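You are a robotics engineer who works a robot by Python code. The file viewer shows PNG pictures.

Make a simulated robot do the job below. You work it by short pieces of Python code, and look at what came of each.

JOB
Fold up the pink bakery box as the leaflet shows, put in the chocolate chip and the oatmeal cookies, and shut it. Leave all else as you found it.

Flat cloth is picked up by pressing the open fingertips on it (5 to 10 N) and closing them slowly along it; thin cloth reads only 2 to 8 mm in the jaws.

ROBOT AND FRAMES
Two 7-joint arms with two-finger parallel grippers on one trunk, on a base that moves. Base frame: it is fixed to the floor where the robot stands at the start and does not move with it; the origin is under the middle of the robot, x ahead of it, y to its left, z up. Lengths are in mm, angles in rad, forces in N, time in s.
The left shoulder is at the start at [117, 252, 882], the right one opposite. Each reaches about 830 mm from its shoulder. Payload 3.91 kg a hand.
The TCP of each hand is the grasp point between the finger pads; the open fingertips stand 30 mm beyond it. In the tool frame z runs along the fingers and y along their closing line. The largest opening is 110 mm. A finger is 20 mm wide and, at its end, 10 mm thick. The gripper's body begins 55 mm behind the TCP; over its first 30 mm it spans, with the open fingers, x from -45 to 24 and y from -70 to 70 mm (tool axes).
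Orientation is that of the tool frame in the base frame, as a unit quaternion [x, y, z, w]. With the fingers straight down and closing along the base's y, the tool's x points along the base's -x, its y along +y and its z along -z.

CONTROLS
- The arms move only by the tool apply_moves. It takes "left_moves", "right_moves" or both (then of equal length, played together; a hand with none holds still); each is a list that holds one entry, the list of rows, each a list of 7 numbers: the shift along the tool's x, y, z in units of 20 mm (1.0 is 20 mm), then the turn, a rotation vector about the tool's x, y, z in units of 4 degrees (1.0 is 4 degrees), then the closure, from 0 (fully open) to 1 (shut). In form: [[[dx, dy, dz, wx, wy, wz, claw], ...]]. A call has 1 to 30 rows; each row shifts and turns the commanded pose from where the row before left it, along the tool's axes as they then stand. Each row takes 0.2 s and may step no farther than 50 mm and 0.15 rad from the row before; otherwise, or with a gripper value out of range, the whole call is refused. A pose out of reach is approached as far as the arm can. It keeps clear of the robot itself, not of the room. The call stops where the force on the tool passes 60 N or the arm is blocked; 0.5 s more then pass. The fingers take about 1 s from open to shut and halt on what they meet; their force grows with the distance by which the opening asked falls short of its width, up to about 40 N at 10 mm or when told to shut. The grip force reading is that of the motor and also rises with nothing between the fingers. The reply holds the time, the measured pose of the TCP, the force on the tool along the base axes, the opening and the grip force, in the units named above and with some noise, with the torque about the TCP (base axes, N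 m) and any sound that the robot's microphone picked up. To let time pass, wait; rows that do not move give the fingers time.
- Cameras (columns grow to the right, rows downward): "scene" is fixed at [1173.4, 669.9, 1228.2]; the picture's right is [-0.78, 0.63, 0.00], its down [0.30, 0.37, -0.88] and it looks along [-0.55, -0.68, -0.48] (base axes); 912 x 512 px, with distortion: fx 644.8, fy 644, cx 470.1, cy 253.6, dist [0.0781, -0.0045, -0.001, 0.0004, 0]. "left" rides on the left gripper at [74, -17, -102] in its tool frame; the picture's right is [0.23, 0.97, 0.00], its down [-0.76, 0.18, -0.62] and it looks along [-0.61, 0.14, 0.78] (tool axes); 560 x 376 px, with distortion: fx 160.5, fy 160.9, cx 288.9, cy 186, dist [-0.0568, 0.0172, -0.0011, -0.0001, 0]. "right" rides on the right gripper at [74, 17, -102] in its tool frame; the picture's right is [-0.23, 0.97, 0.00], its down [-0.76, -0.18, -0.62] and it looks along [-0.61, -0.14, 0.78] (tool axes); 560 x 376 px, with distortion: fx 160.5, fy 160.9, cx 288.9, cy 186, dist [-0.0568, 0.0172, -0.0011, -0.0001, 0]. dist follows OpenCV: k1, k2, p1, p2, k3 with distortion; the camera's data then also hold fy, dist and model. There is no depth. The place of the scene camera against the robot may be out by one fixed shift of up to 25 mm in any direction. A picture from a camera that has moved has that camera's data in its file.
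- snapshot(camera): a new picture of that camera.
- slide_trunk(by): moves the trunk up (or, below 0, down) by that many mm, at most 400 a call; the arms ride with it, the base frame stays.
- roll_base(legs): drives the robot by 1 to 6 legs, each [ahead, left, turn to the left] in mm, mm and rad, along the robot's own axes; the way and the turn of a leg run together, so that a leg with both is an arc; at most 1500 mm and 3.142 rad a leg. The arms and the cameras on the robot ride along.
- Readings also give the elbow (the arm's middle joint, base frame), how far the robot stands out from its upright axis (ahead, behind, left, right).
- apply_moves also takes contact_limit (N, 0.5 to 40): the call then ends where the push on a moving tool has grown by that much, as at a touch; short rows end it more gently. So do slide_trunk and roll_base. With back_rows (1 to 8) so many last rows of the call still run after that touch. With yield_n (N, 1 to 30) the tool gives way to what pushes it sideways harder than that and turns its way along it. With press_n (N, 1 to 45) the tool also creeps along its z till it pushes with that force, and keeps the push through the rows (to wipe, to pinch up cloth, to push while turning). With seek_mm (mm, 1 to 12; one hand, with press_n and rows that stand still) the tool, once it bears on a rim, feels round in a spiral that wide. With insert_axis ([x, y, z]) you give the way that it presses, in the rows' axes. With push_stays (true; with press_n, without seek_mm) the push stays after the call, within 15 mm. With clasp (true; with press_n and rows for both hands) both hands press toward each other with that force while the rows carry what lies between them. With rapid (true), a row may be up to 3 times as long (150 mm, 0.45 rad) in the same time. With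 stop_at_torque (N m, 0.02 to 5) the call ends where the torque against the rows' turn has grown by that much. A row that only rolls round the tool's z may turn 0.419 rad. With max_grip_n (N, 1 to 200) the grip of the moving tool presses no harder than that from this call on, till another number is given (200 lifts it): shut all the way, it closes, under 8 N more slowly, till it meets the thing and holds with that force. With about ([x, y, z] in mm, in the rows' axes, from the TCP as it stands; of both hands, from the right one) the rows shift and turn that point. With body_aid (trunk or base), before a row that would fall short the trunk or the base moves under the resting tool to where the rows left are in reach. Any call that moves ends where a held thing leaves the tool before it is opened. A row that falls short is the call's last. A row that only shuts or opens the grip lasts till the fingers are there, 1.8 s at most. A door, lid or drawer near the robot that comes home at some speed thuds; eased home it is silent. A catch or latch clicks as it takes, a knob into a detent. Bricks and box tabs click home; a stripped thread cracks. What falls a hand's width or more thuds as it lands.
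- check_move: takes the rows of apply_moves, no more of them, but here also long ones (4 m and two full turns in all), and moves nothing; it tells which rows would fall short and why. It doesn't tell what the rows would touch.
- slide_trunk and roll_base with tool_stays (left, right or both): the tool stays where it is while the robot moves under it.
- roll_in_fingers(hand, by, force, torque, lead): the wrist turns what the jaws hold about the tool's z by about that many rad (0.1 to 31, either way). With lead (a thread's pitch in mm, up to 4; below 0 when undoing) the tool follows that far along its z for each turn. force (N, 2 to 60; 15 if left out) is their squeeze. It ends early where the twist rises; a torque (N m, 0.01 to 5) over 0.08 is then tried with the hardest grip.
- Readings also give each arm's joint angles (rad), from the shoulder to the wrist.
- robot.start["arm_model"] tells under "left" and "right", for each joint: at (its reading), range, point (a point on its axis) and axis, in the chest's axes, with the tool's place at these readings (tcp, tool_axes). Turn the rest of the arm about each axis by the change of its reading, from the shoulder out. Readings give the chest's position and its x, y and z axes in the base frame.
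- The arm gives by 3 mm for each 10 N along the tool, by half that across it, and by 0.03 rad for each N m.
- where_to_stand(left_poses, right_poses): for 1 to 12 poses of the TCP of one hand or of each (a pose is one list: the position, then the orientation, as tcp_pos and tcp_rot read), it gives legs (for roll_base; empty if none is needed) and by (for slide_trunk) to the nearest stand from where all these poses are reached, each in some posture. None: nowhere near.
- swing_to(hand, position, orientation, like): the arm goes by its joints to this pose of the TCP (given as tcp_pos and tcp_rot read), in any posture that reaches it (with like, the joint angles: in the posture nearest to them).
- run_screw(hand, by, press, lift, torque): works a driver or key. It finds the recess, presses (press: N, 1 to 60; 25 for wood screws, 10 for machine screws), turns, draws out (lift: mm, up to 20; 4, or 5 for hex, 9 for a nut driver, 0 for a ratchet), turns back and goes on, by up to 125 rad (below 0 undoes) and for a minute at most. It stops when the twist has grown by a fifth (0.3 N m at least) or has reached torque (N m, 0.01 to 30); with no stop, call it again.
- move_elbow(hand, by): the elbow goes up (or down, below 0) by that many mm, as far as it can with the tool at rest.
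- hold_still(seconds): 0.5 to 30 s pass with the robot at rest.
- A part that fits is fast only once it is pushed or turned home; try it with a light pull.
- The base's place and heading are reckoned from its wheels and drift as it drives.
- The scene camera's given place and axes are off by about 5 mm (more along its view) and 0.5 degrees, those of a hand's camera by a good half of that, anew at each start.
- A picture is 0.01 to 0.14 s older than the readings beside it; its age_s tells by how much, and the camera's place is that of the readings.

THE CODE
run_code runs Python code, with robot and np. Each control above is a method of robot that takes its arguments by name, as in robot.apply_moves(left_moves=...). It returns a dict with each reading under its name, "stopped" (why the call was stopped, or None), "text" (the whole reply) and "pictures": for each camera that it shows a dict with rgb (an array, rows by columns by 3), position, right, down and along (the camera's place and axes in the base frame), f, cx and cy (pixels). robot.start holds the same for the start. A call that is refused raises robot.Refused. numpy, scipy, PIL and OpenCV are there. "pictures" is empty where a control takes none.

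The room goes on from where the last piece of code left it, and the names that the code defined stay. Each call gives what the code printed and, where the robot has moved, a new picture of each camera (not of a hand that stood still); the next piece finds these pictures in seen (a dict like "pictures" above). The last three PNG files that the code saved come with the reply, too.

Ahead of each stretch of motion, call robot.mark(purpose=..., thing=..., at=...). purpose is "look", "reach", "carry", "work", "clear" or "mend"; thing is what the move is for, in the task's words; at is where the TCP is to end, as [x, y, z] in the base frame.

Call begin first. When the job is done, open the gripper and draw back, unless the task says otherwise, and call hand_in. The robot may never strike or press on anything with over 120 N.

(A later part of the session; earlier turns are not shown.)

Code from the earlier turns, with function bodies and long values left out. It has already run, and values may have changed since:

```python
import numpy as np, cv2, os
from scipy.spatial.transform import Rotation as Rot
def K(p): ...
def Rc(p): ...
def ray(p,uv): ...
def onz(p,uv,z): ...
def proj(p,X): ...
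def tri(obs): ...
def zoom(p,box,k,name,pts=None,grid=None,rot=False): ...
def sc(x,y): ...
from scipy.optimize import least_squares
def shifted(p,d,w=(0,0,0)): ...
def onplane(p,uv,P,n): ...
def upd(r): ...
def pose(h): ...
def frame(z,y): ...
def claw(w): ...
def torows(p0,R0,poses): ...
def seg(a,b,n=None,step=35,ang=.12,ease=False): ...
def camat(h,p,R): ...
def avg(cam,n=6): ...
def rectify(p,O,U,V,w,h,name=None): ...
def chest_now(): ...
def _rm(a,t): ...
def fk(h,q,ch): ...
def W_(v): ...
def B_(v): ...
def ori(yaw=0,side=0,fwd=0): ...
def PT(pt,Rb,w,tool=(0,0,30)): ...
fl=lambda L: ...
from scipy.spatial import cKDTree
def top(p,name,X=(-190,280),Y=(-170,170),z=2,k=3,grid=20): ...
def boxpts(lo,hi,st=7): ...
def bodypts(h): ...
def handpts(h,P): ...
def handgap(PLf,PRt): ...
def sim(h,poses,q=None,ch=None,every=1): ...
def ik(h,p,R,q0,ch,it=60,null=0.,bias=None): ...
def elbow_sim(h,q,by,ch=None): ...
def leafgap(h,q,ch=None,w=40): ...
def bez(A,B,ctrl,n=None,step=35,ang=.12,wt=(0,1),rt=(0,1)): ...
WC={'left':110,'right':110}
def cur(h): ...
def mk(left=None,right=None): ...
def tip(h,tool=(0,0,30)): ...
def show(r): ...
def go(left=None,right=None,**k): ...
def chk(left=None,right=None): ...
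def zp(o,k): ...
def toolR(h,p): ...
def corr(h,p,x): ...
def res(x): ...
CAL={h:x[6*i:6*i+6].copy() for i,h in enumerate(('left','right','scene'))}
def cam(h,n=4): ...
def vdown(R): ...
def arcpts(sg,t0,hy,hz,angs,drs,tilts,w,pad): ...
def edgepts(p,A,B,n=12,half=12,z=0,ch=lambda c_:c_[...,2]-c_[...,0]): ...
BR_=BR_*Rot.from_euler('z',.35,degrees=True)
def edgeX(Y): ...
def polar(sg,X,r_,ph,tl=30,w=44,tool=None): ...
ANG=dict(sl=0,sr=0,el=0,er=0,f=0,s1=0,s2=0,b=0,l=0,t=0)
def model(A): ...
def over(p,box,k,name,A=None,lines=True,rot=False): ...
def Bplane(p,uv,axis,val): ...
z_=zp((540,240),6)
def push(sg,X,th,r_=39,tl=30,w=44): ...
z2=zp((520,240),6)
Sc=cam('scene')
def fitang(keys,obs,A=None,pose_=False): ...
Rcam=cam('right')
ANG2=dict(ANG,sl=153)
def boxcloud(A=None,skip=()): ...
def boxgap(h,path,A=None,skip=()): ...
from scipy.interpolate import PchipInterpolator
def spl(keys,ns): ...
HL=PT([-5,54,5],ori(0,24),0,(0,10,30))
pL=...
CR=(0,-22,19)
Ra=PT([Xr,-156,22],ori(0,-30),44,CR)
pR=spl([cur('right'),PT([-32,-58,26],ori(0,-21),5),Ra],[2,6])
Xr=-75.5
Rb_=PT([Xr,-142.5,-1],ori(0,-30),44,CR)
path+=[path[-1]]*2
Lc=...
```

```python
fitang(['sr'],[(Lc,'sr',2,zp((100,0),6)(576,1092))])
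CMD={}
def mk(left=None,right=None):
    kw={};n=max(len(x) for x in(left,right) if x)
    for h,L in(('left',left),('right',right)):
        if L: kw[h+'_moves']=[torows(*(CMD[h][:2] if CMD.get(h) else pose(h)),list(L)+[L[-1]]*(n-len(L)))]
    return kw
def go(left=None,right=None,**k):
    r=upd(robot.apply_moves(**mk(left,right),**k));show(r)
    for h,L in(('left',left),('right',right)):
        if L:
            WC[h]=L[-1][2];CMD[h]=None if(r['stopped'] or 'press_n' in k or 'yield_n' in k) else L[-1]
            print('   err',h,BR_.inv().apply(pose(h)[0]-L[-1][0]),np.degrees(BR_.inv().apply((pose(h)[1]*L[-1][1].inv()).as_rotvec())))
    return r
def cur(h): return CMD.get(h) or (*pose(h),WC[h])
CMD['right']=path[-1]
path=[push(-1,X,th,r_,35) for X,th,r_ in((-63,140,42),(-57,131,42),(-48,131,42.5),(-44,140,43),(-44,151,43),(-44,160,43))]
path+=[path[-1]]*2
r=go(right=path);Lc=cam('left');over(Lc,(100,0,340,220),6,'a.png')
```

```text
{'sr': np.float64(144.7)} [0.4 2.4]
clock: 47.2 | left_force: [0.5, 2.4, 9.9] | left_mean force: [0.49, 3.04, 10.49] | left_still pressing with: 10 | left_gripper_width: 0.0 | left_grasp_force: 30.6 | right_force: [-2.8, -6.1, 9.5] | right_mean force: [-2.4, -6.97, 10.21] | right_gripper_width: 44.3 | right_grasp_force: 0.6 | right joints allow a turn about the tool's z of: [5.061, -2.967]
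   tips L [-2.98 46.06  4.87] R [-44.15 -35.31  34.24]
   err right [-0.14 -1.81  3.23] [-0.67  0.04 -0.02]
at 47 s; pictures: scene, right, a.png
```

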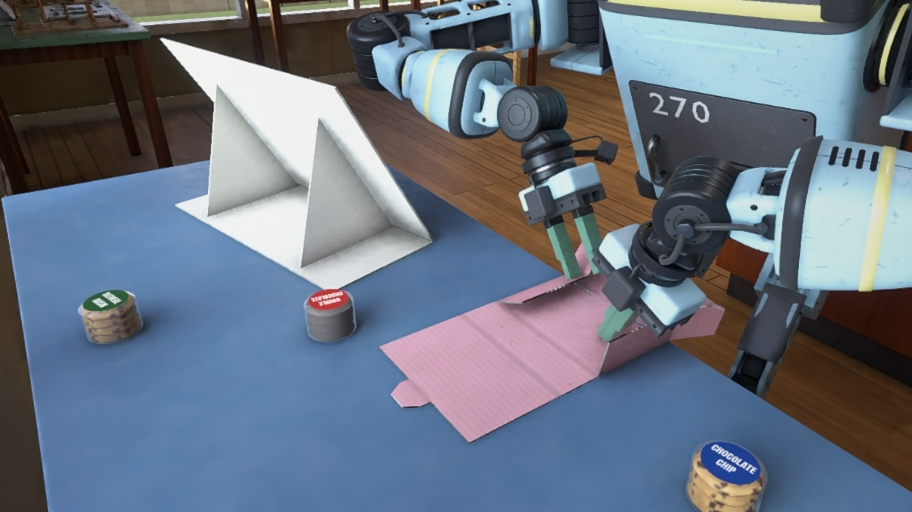

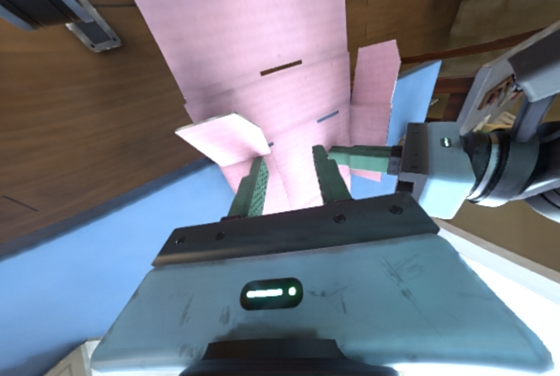

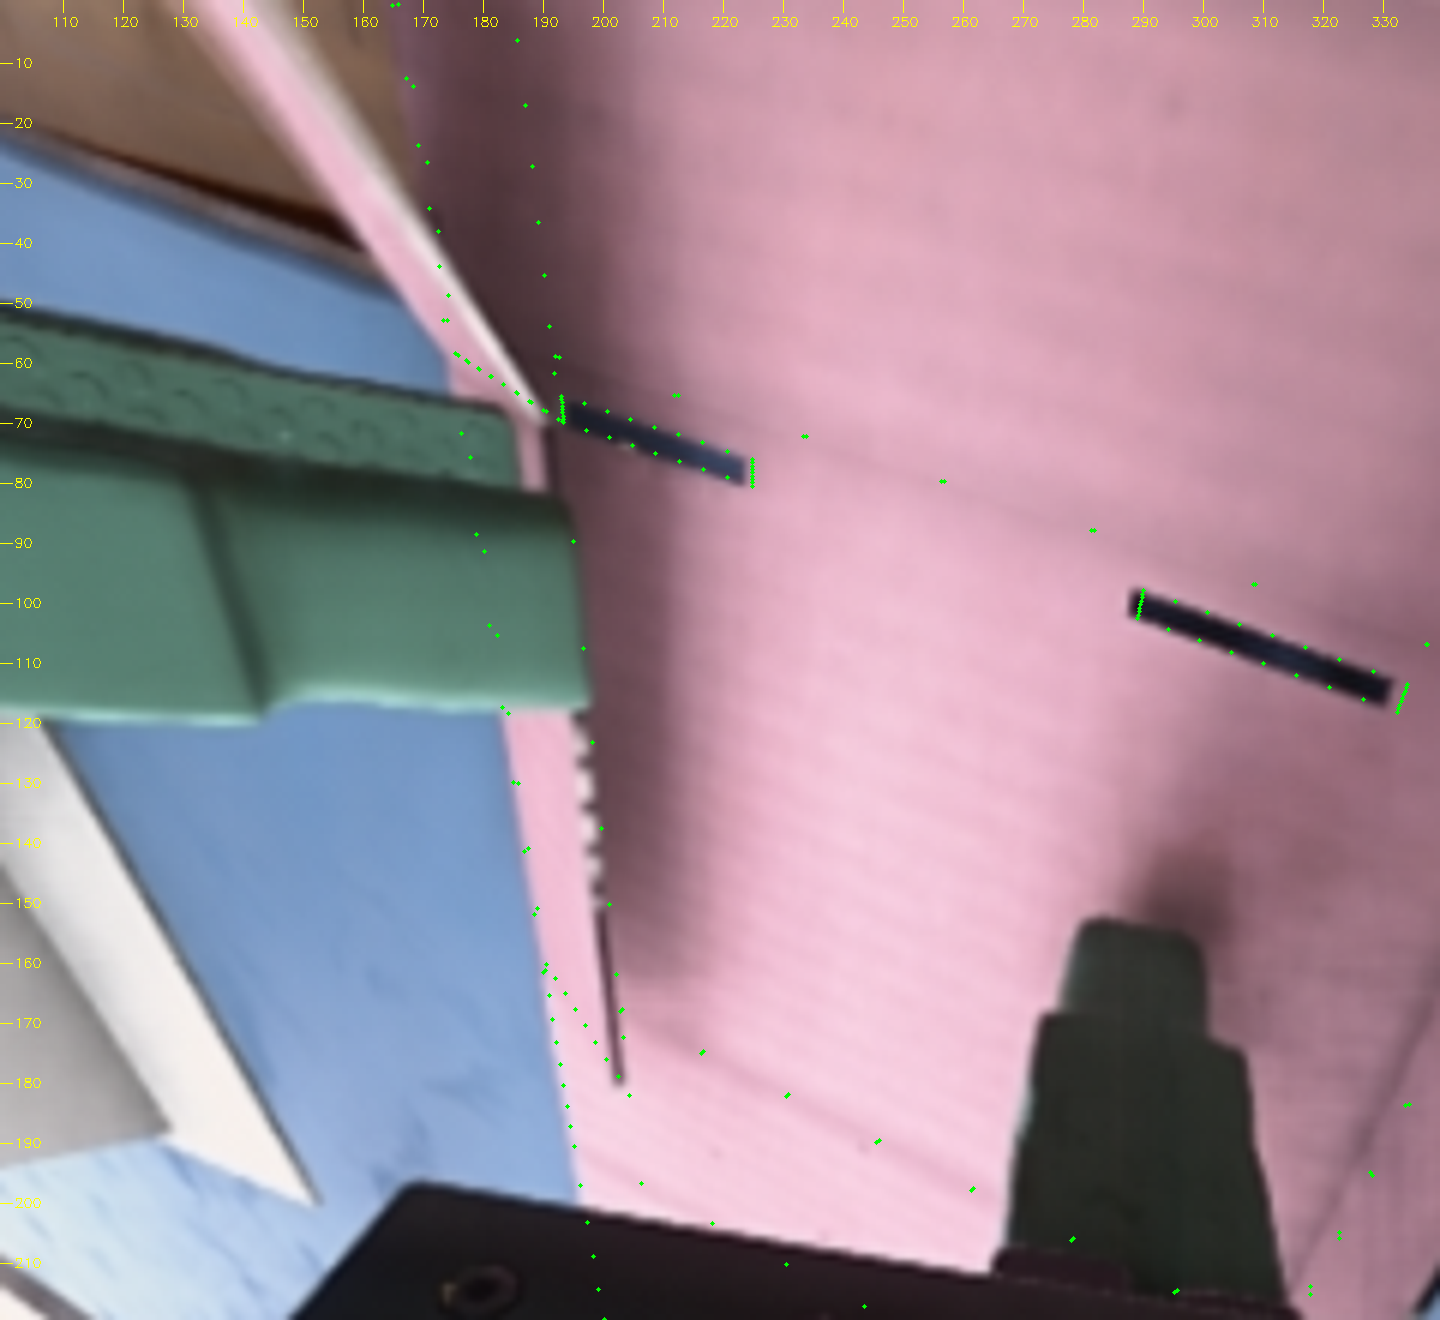

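```python
path=[push(-1,-44,th,r_,tl) for th,r_,tl in((146,43,35),(128,42,34),(108,42,33),(88,43,31),(70,47,29))]
Rw=PT([-20,-131,22],ori(15,-10),0)
path+=spl([path[-1],PT([-38,-112,58],ori(3,-23),30),PT([-28,-130,50],ori(9,-15),8),Rw],[2,2,3])
ANG.update(sr=80.6,er=-19.4)
print(boxgap('right',path));sim('right',path,every=3)
if chk(right=path):
    robot.mark(purpose='reach',thing='right ear of the box',at=Rw[0].tolist())
    r=go(right=path);Sc=cam('scene');over(Sc,(440,220,760,420),5,'a.png');over(cam('right'),(220,20,460,220),6,'b.png')
```

```text
[5, 3, 1, 0, 9, 18, 12, 11, 16, 19, 22, 19]
  right 0 [ 1.93  0.7  -1.7   2.31 -2.02  0.9  -1.25] 0.0 elbow [ 601. -232. 1031.] leaf [122.  94. 143.]
  right 3 [ 2.01  0.79 -1.69  2.38 -1.9   0.96 -1.31] 0.0 elbow [ 589. -256. 1054.] leaf [147. 113. 132.]
  right 6 [ 2.09  0.83 -1.72  2.39 -1.78  1.08 -1.42] 0.0 elbow [ 583. -267. 1074.] leaf [164. 122. 113.]
  right 9 [ 2.13  0.76 -1.77  2.31 -1.72  1.21 -1.58] 0.0 elbow [ 596. -248. 1085.] leaf [155. 109.  95.]
  right 11 [ 2.11  0.72 -1.81  2.27 -1.75  1.22 -1.64] 0.0 elbow [ 603. -236. 1077.] leaf [144.  96.  87.]
every row is in reach
clock: 51.7 | left_force: [-0.3, 2.3, 11.0] | left_still pressing with: 10 | left_gripper_width: 0.0 | left_grasp_force: 30.5 | right_force: [-1.0, 0.0, -0.9] | right_gripper_width: 0.1 | right_grasp_force: 30.8 | right joints allow a turn about the tool's z of: [4.712, -1.396]
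   tips L [-2.88 45.97  4.87] R [ -20.96 -131.5    23.16]
   err right [-1.05 -0.4   1.17] [-0.19 -0.12 -0.35]
at 52 s; pictures: scene, right, a.png, b.png
```

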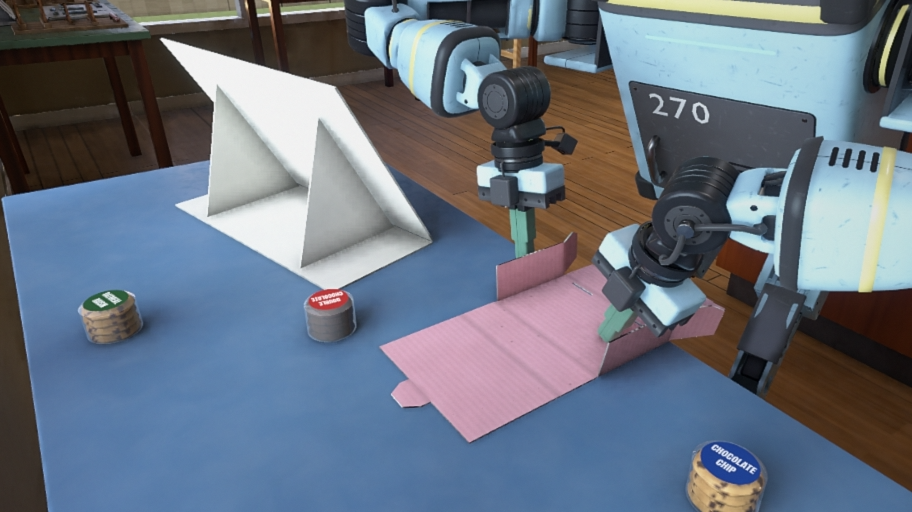

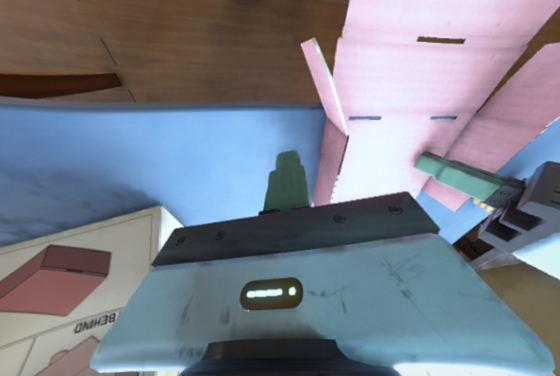

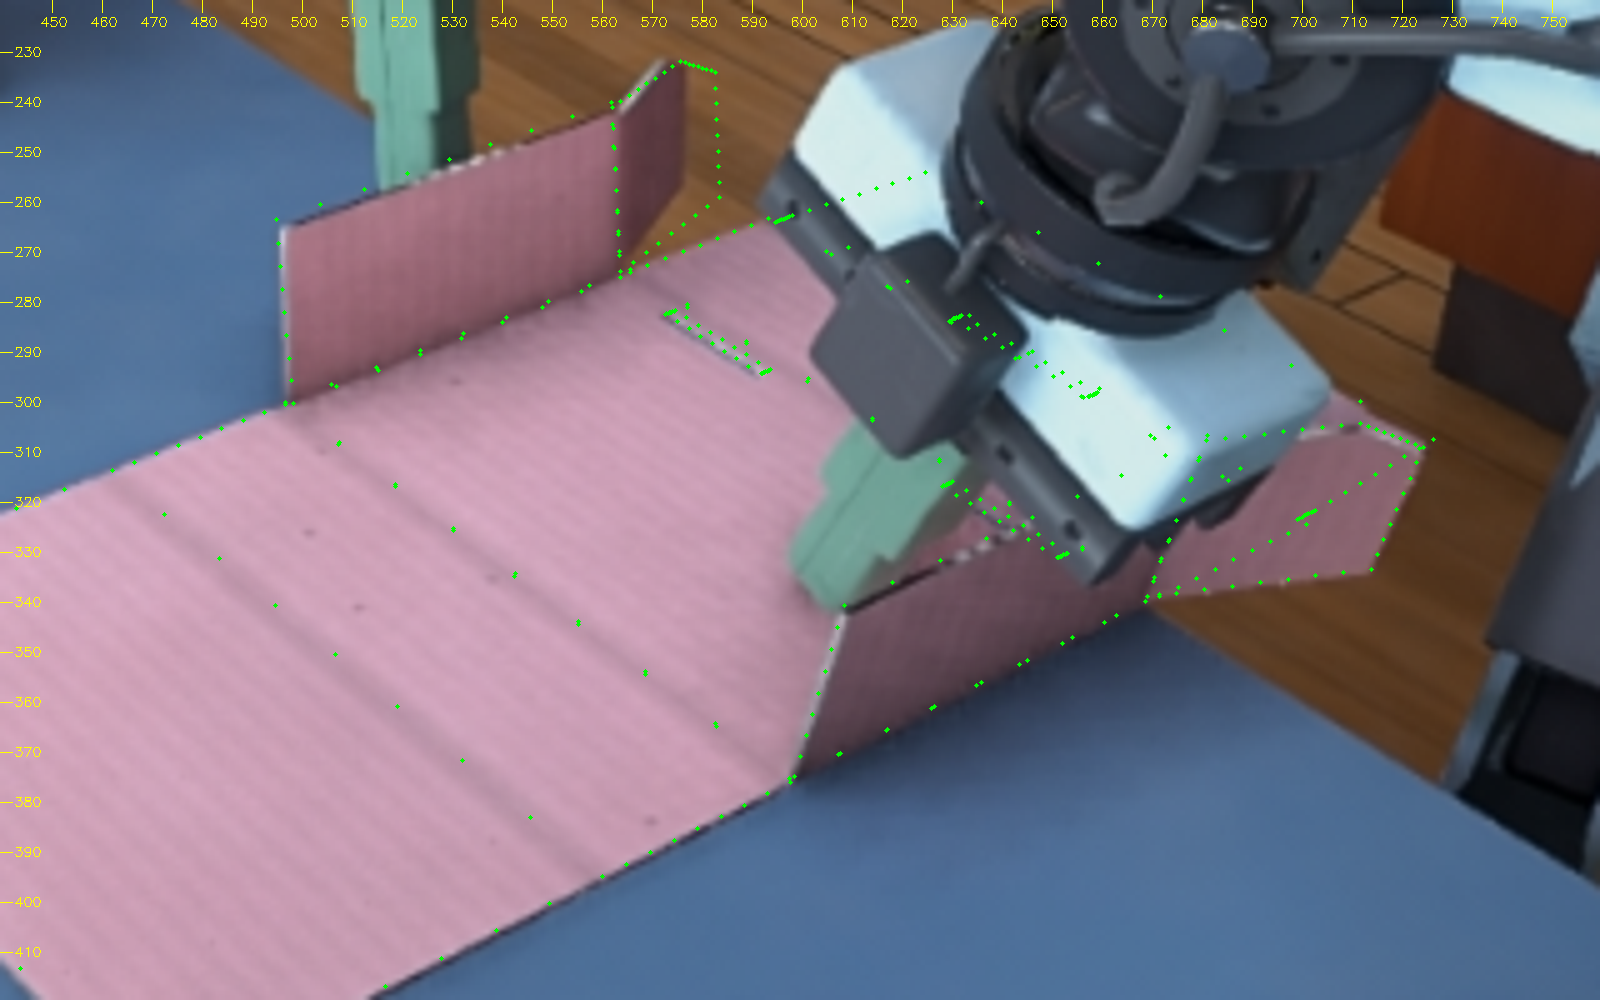

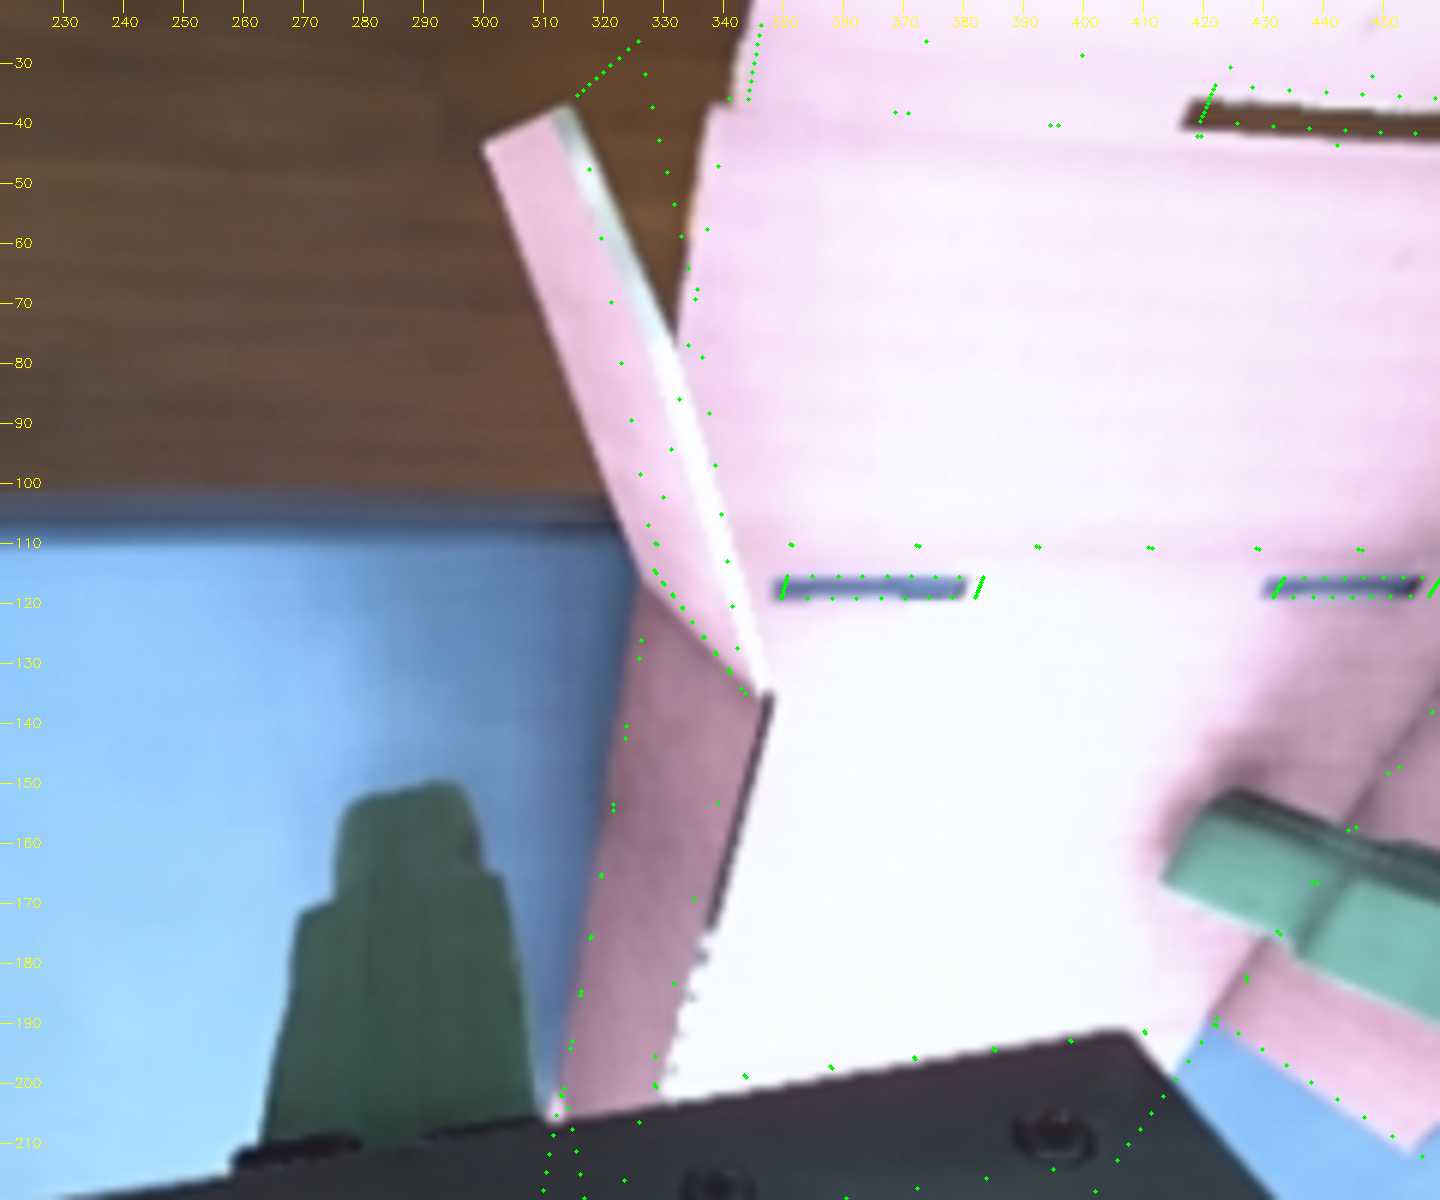

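```python
ANG.update(sr=84,er=-27,sl=80)
A_=cur('left');Bp=(A_[0]+BR_.apply([82,0,0]),A_[1],0)
robot.mark(purpose='carry',thing='pink bakery box (slide back onto the table)',at=Bp[0].tolist())
r=go(left=seg(A_,Bp,n=8,ease=True),press_n=10,insert_axis=vdown(A_[1]),push_stays=True)
BO=W_([75,0,0]);Sc=cam('scene');top(Sc,'a.png',X=(-200,280),z=1.5);Lc=cam('left');over(Lc,(100,0,400,230),5,'b.png')
```

```text
clock: 53.7 | left_force: [-3.9, 0.6, 9.8] | left_still pressing with: 10 | left_gripper_width: 0.0 | left_grasp_force: 30.8 | right_force: [0.2, -0.3, 0.4] | right_gripper_width: 0.1 | right_grasp_force: 30.6 | left joints allow a turn about the tool's z of: [3.84, -2.094]
   tips L [77.16 45.51  4.12] R [ -20.7  -131.27   23.56]
   err left [-1.79 -0.34 -0.8 ] [-0.26  0.35  0.04]
at 54 s; pictures: scene, left, a.png, b.png
```

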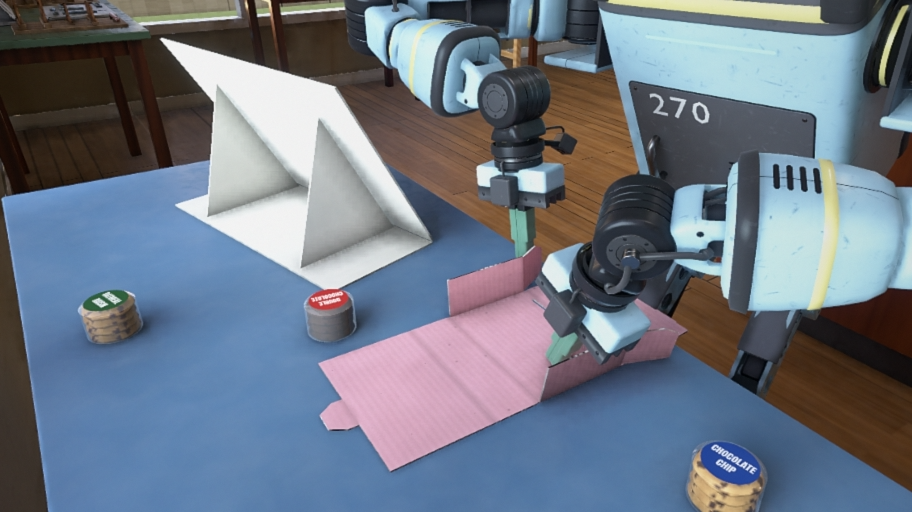

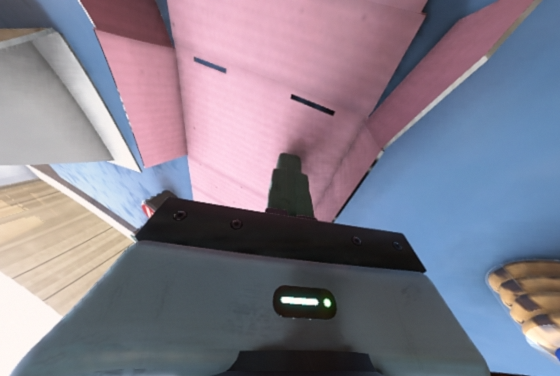

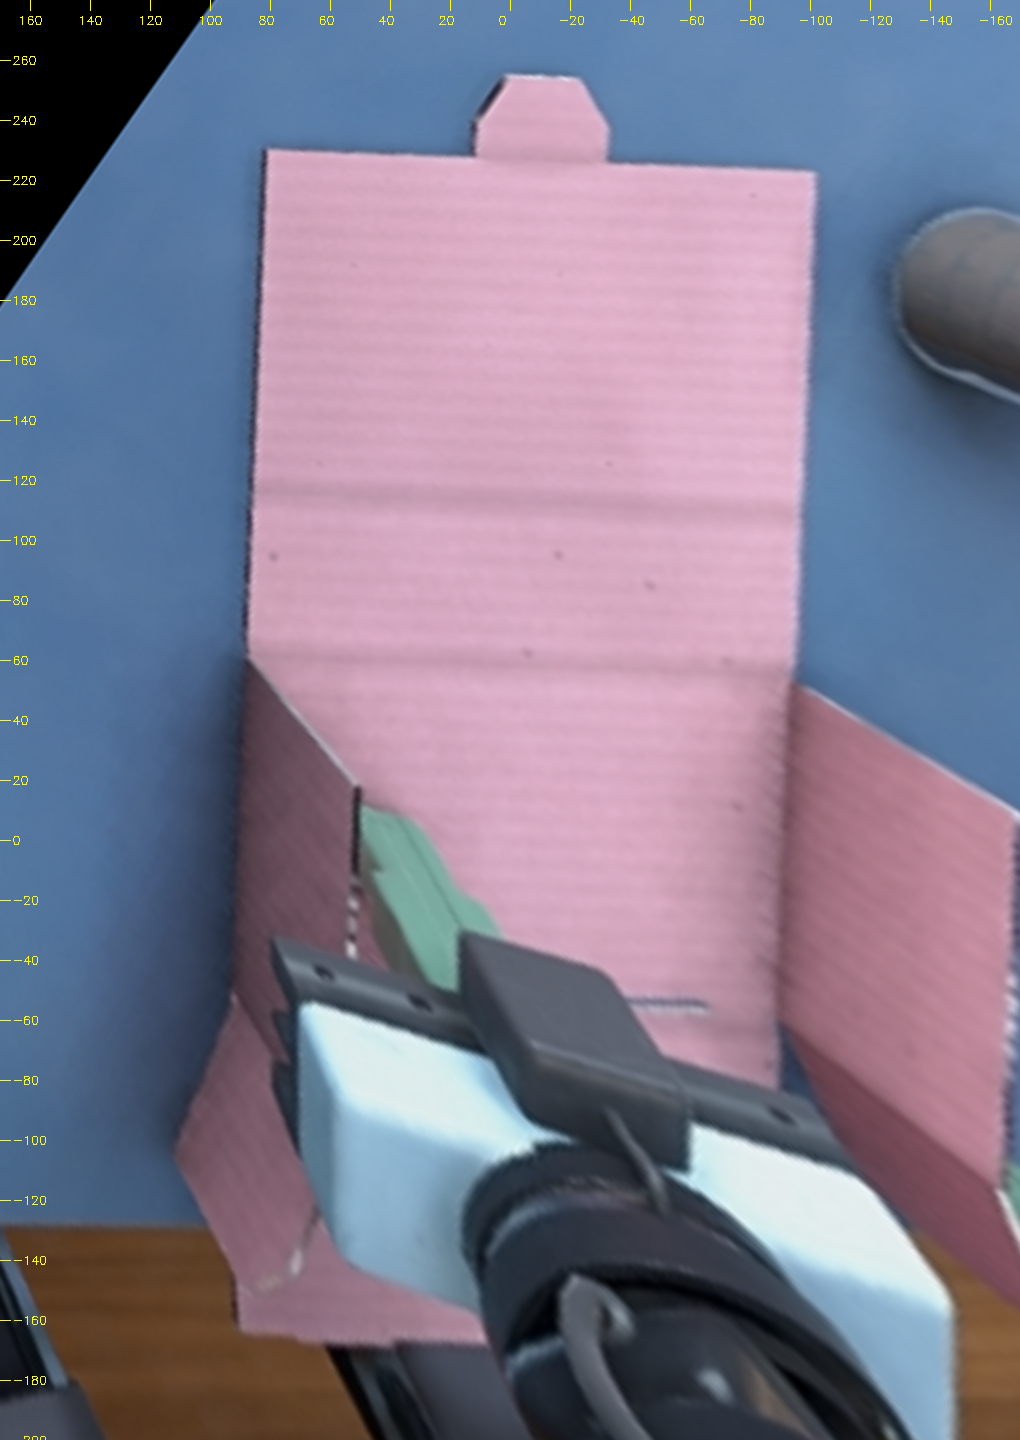

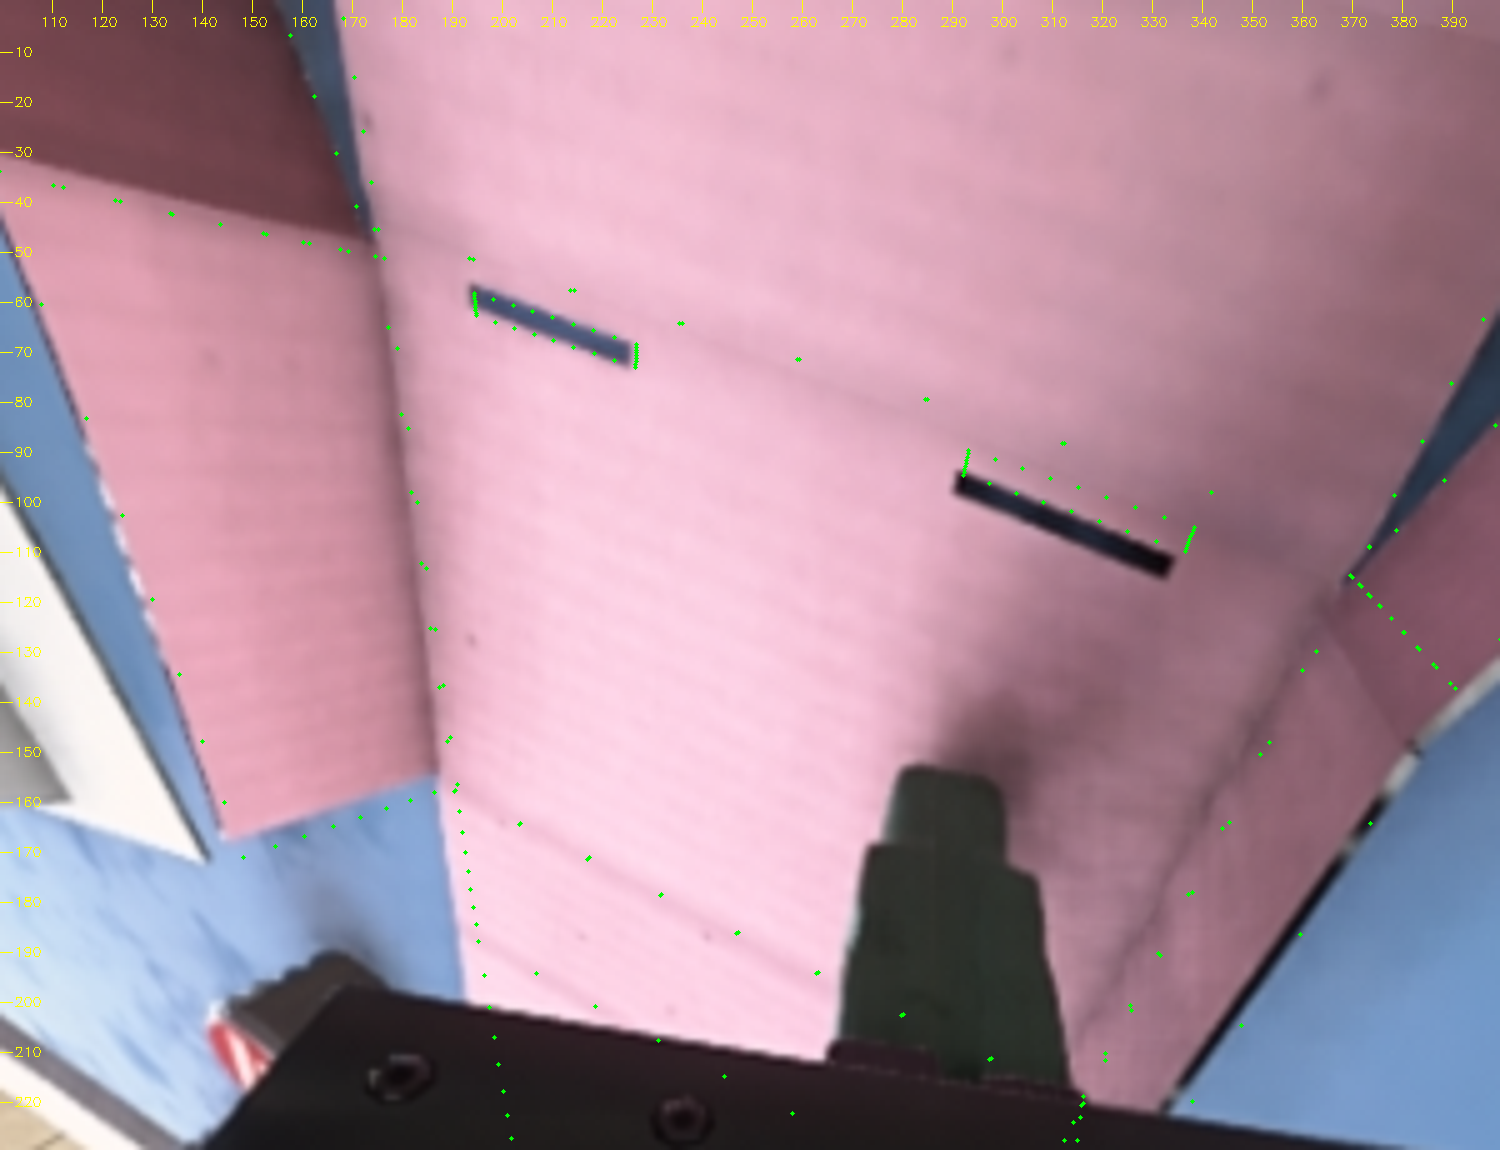

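```python
BO=W_([1.2,-.9,0]);BR_=BR_*Rot.from_euler('z',-2.35,degrees=True);print(tip('right'),tip('left'),edgeX(60),edgeX(-60))
def fingpts(w):
    f=np.vstack([boxpts((-10,w/2,5),(10,w/2+10,30),2.5),boxpts((-10,w/2,-55),(10,w/2+15,5),2.5)]);return np.vstack([f,f*[1,-1,1]])
def earpose(sg,e,Rb,r_=40,z=12,th=88):
    t=np.radians(th);e=np.radians(e);u=np.array([0,sg*np.cos(t),np.sin(t)]);nn=np.array([0,-sg*np.sin(t),np.cos(t)]);X=np.array([1.,0,0])
    o=np.array([-56,sg*90.5,.75]);d=-X*np.cos(e)+nn*np.sin(e);no=-(X*np.sin(e)+nn*np.cos(e))
    nh=np.array([no[0],no[1],0]);nh/=np.linalg.norm(nh);c0=o+d*r_+u*z;c0[2]=z
    F=c0+Rb.apply(fingpts(0)-[0,0,30]);F=F[(F-o)@u<50]
    return PT(c0+nh*(.75-((F-o)@no).min())/(nh@no),Rb,0)
ES=[(-10,22,-8,88),(12,30,-7,88),(35,40,-6,88),(58,50,-6,88),(80,60,-6,88),(102,66,-6,86),(123,70,-5,82),(142,72,-4,78),(156,72,-3,76),(164,72,-2,75)]
path=[earpose(-1,e,ori(yw,sd),38,12,th) for e,yw,sd,th in ES];path+=[path[-1]]*2
print([B_(p[0]+p[1].apply([0,0,30])).round().tolist() for p in path],[round(handgap(cur('left'),p)) for p in path]);sim('right',path,every=3)
chk(right=path)
```

```text
[ -91.47 -134.23   23.56] [-0.94 46.41  4.12] -135.28782157487797 -131.0973292358683
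[[-91.0, -112.0, 12.0], [-97.0, -99.0, 12.0], [-95.0, -80.0, 12.0], [-88.0, -66.0, 12.0], [-81.0, -57.0, 12.0], [-66.0, -51.0, 12.0], [-50.0, -51.0, 12.0], [-37.0, -57.0, 12.0], [-28.0, -64.0, 12.0], [-24.0, -69.0, 12.0], [-24.0, -69.0, 12.0], [-24.0, -69.0, 12.0]] [88, 88, 73, 61, 49, 35, 28, 28, 30, 33, 33, 33]
  right 0 [ 2.11  0.61 -1.83  2.21 -1.77  1.23 -1.67] 0.0 elbow [ 620. -205. 1076.] leaf [124.  86. 105.]
  right 3 [ 2.13  0.44 -1.83  2.08 -1.71  1.24 -2.13] 0.0 elbow [ 639. -150. 1083.] leaf [104.  74. 144.]
  right 6 [ 2.14  0.39 -1.83  1.92 -1.64  1.24 -2.6 ] 0.0 elbow [ 643. -136. 1087.] leaf [101.  61. 155.]
  right 9 [ 2.16  0.41 -1.85  1.85 -1.6   1.28 -2.73] 0.0 elbow [ 641. -142. 1091.] leaf [105.  54. 134.]
  right 11 [ 2.16  0.41 -1.85  1.85 -1.6   1.28 -2.73] 0.0 elbow [ 641. -142. 1091.] leaf [105.  54. 134.]
every row is in reach
at 54 s; pictures: scene
```

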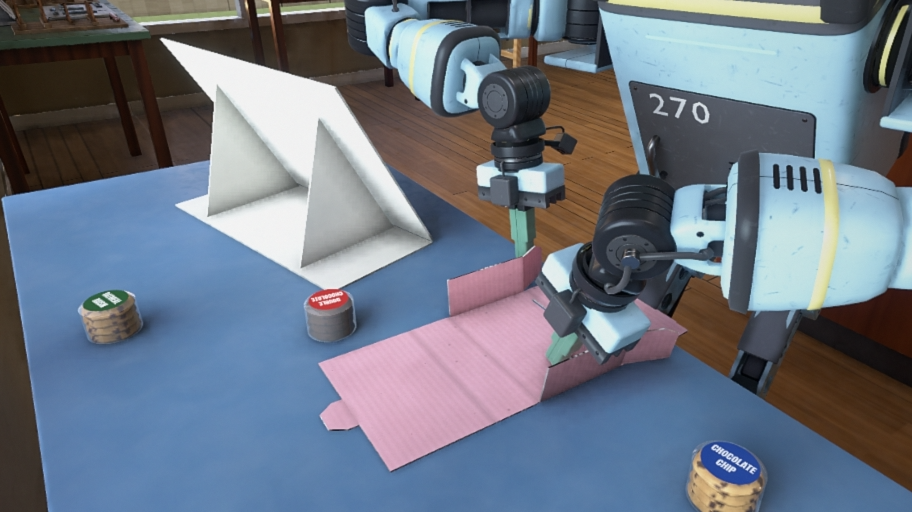

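```python
def resamp(keys,n):
    t=np.arange(len(keys));R0=keys[len(keys)//2][1]
    f_=PchipInterpolator(t,[np.r_[k[0],(R0.inv()*k[1]).as_rotvec(),k[2]] for k in keys])
    return [(v[:3],R0*Rot.from_rotvec(v[3:6]),float(v[6])) for v in f_(np.linspace(0,t[-1],n+1)[1:])]
path=resamp([cur('right')]+path[:-2],15);path+=[path[-1]]*2
robot.mark(purpose='work',thing='right ear of the box (fold in)',at=path[-1][0].tolist())
r=go(right=path);ANG.update(er=160,sr=75);Lc=cam('left');over(Lc,(40,0,300,200),6,'a.png');Sc=cam('scene');over(Sc,(420,220,600,360),8,'b.png');Rcam=cam('right');over(Rcam,(180,60,400,230),6,'c.png')
```

```text
clock: 57.2 | left_force: [2.2, 2.8, 9.6] | left_mean force: [2.02, 2.6, 9.92] | left_still pressing with: 10 | left_gripper_width: 0.0 | left_grasp_force: 31.2 | right_force: [0.1, 0.8, -0.3] | right_mean force: [0.02, 0.54, -0.1] | right_gripper_width: 0.1 | right_grasp_force: 30.6 | right joints allow a turn about the tool's z of: [5.76, -0.175]
   tips L [ 1.22 48.09  5.26] R [-24.43 -68.82  11.74]
   err right [-0.62 -0.23 -0.26] [-0.06 -0.19  0.2 ]
at 57 s; pictures: scene, right, a.png, b.png, c.png
```

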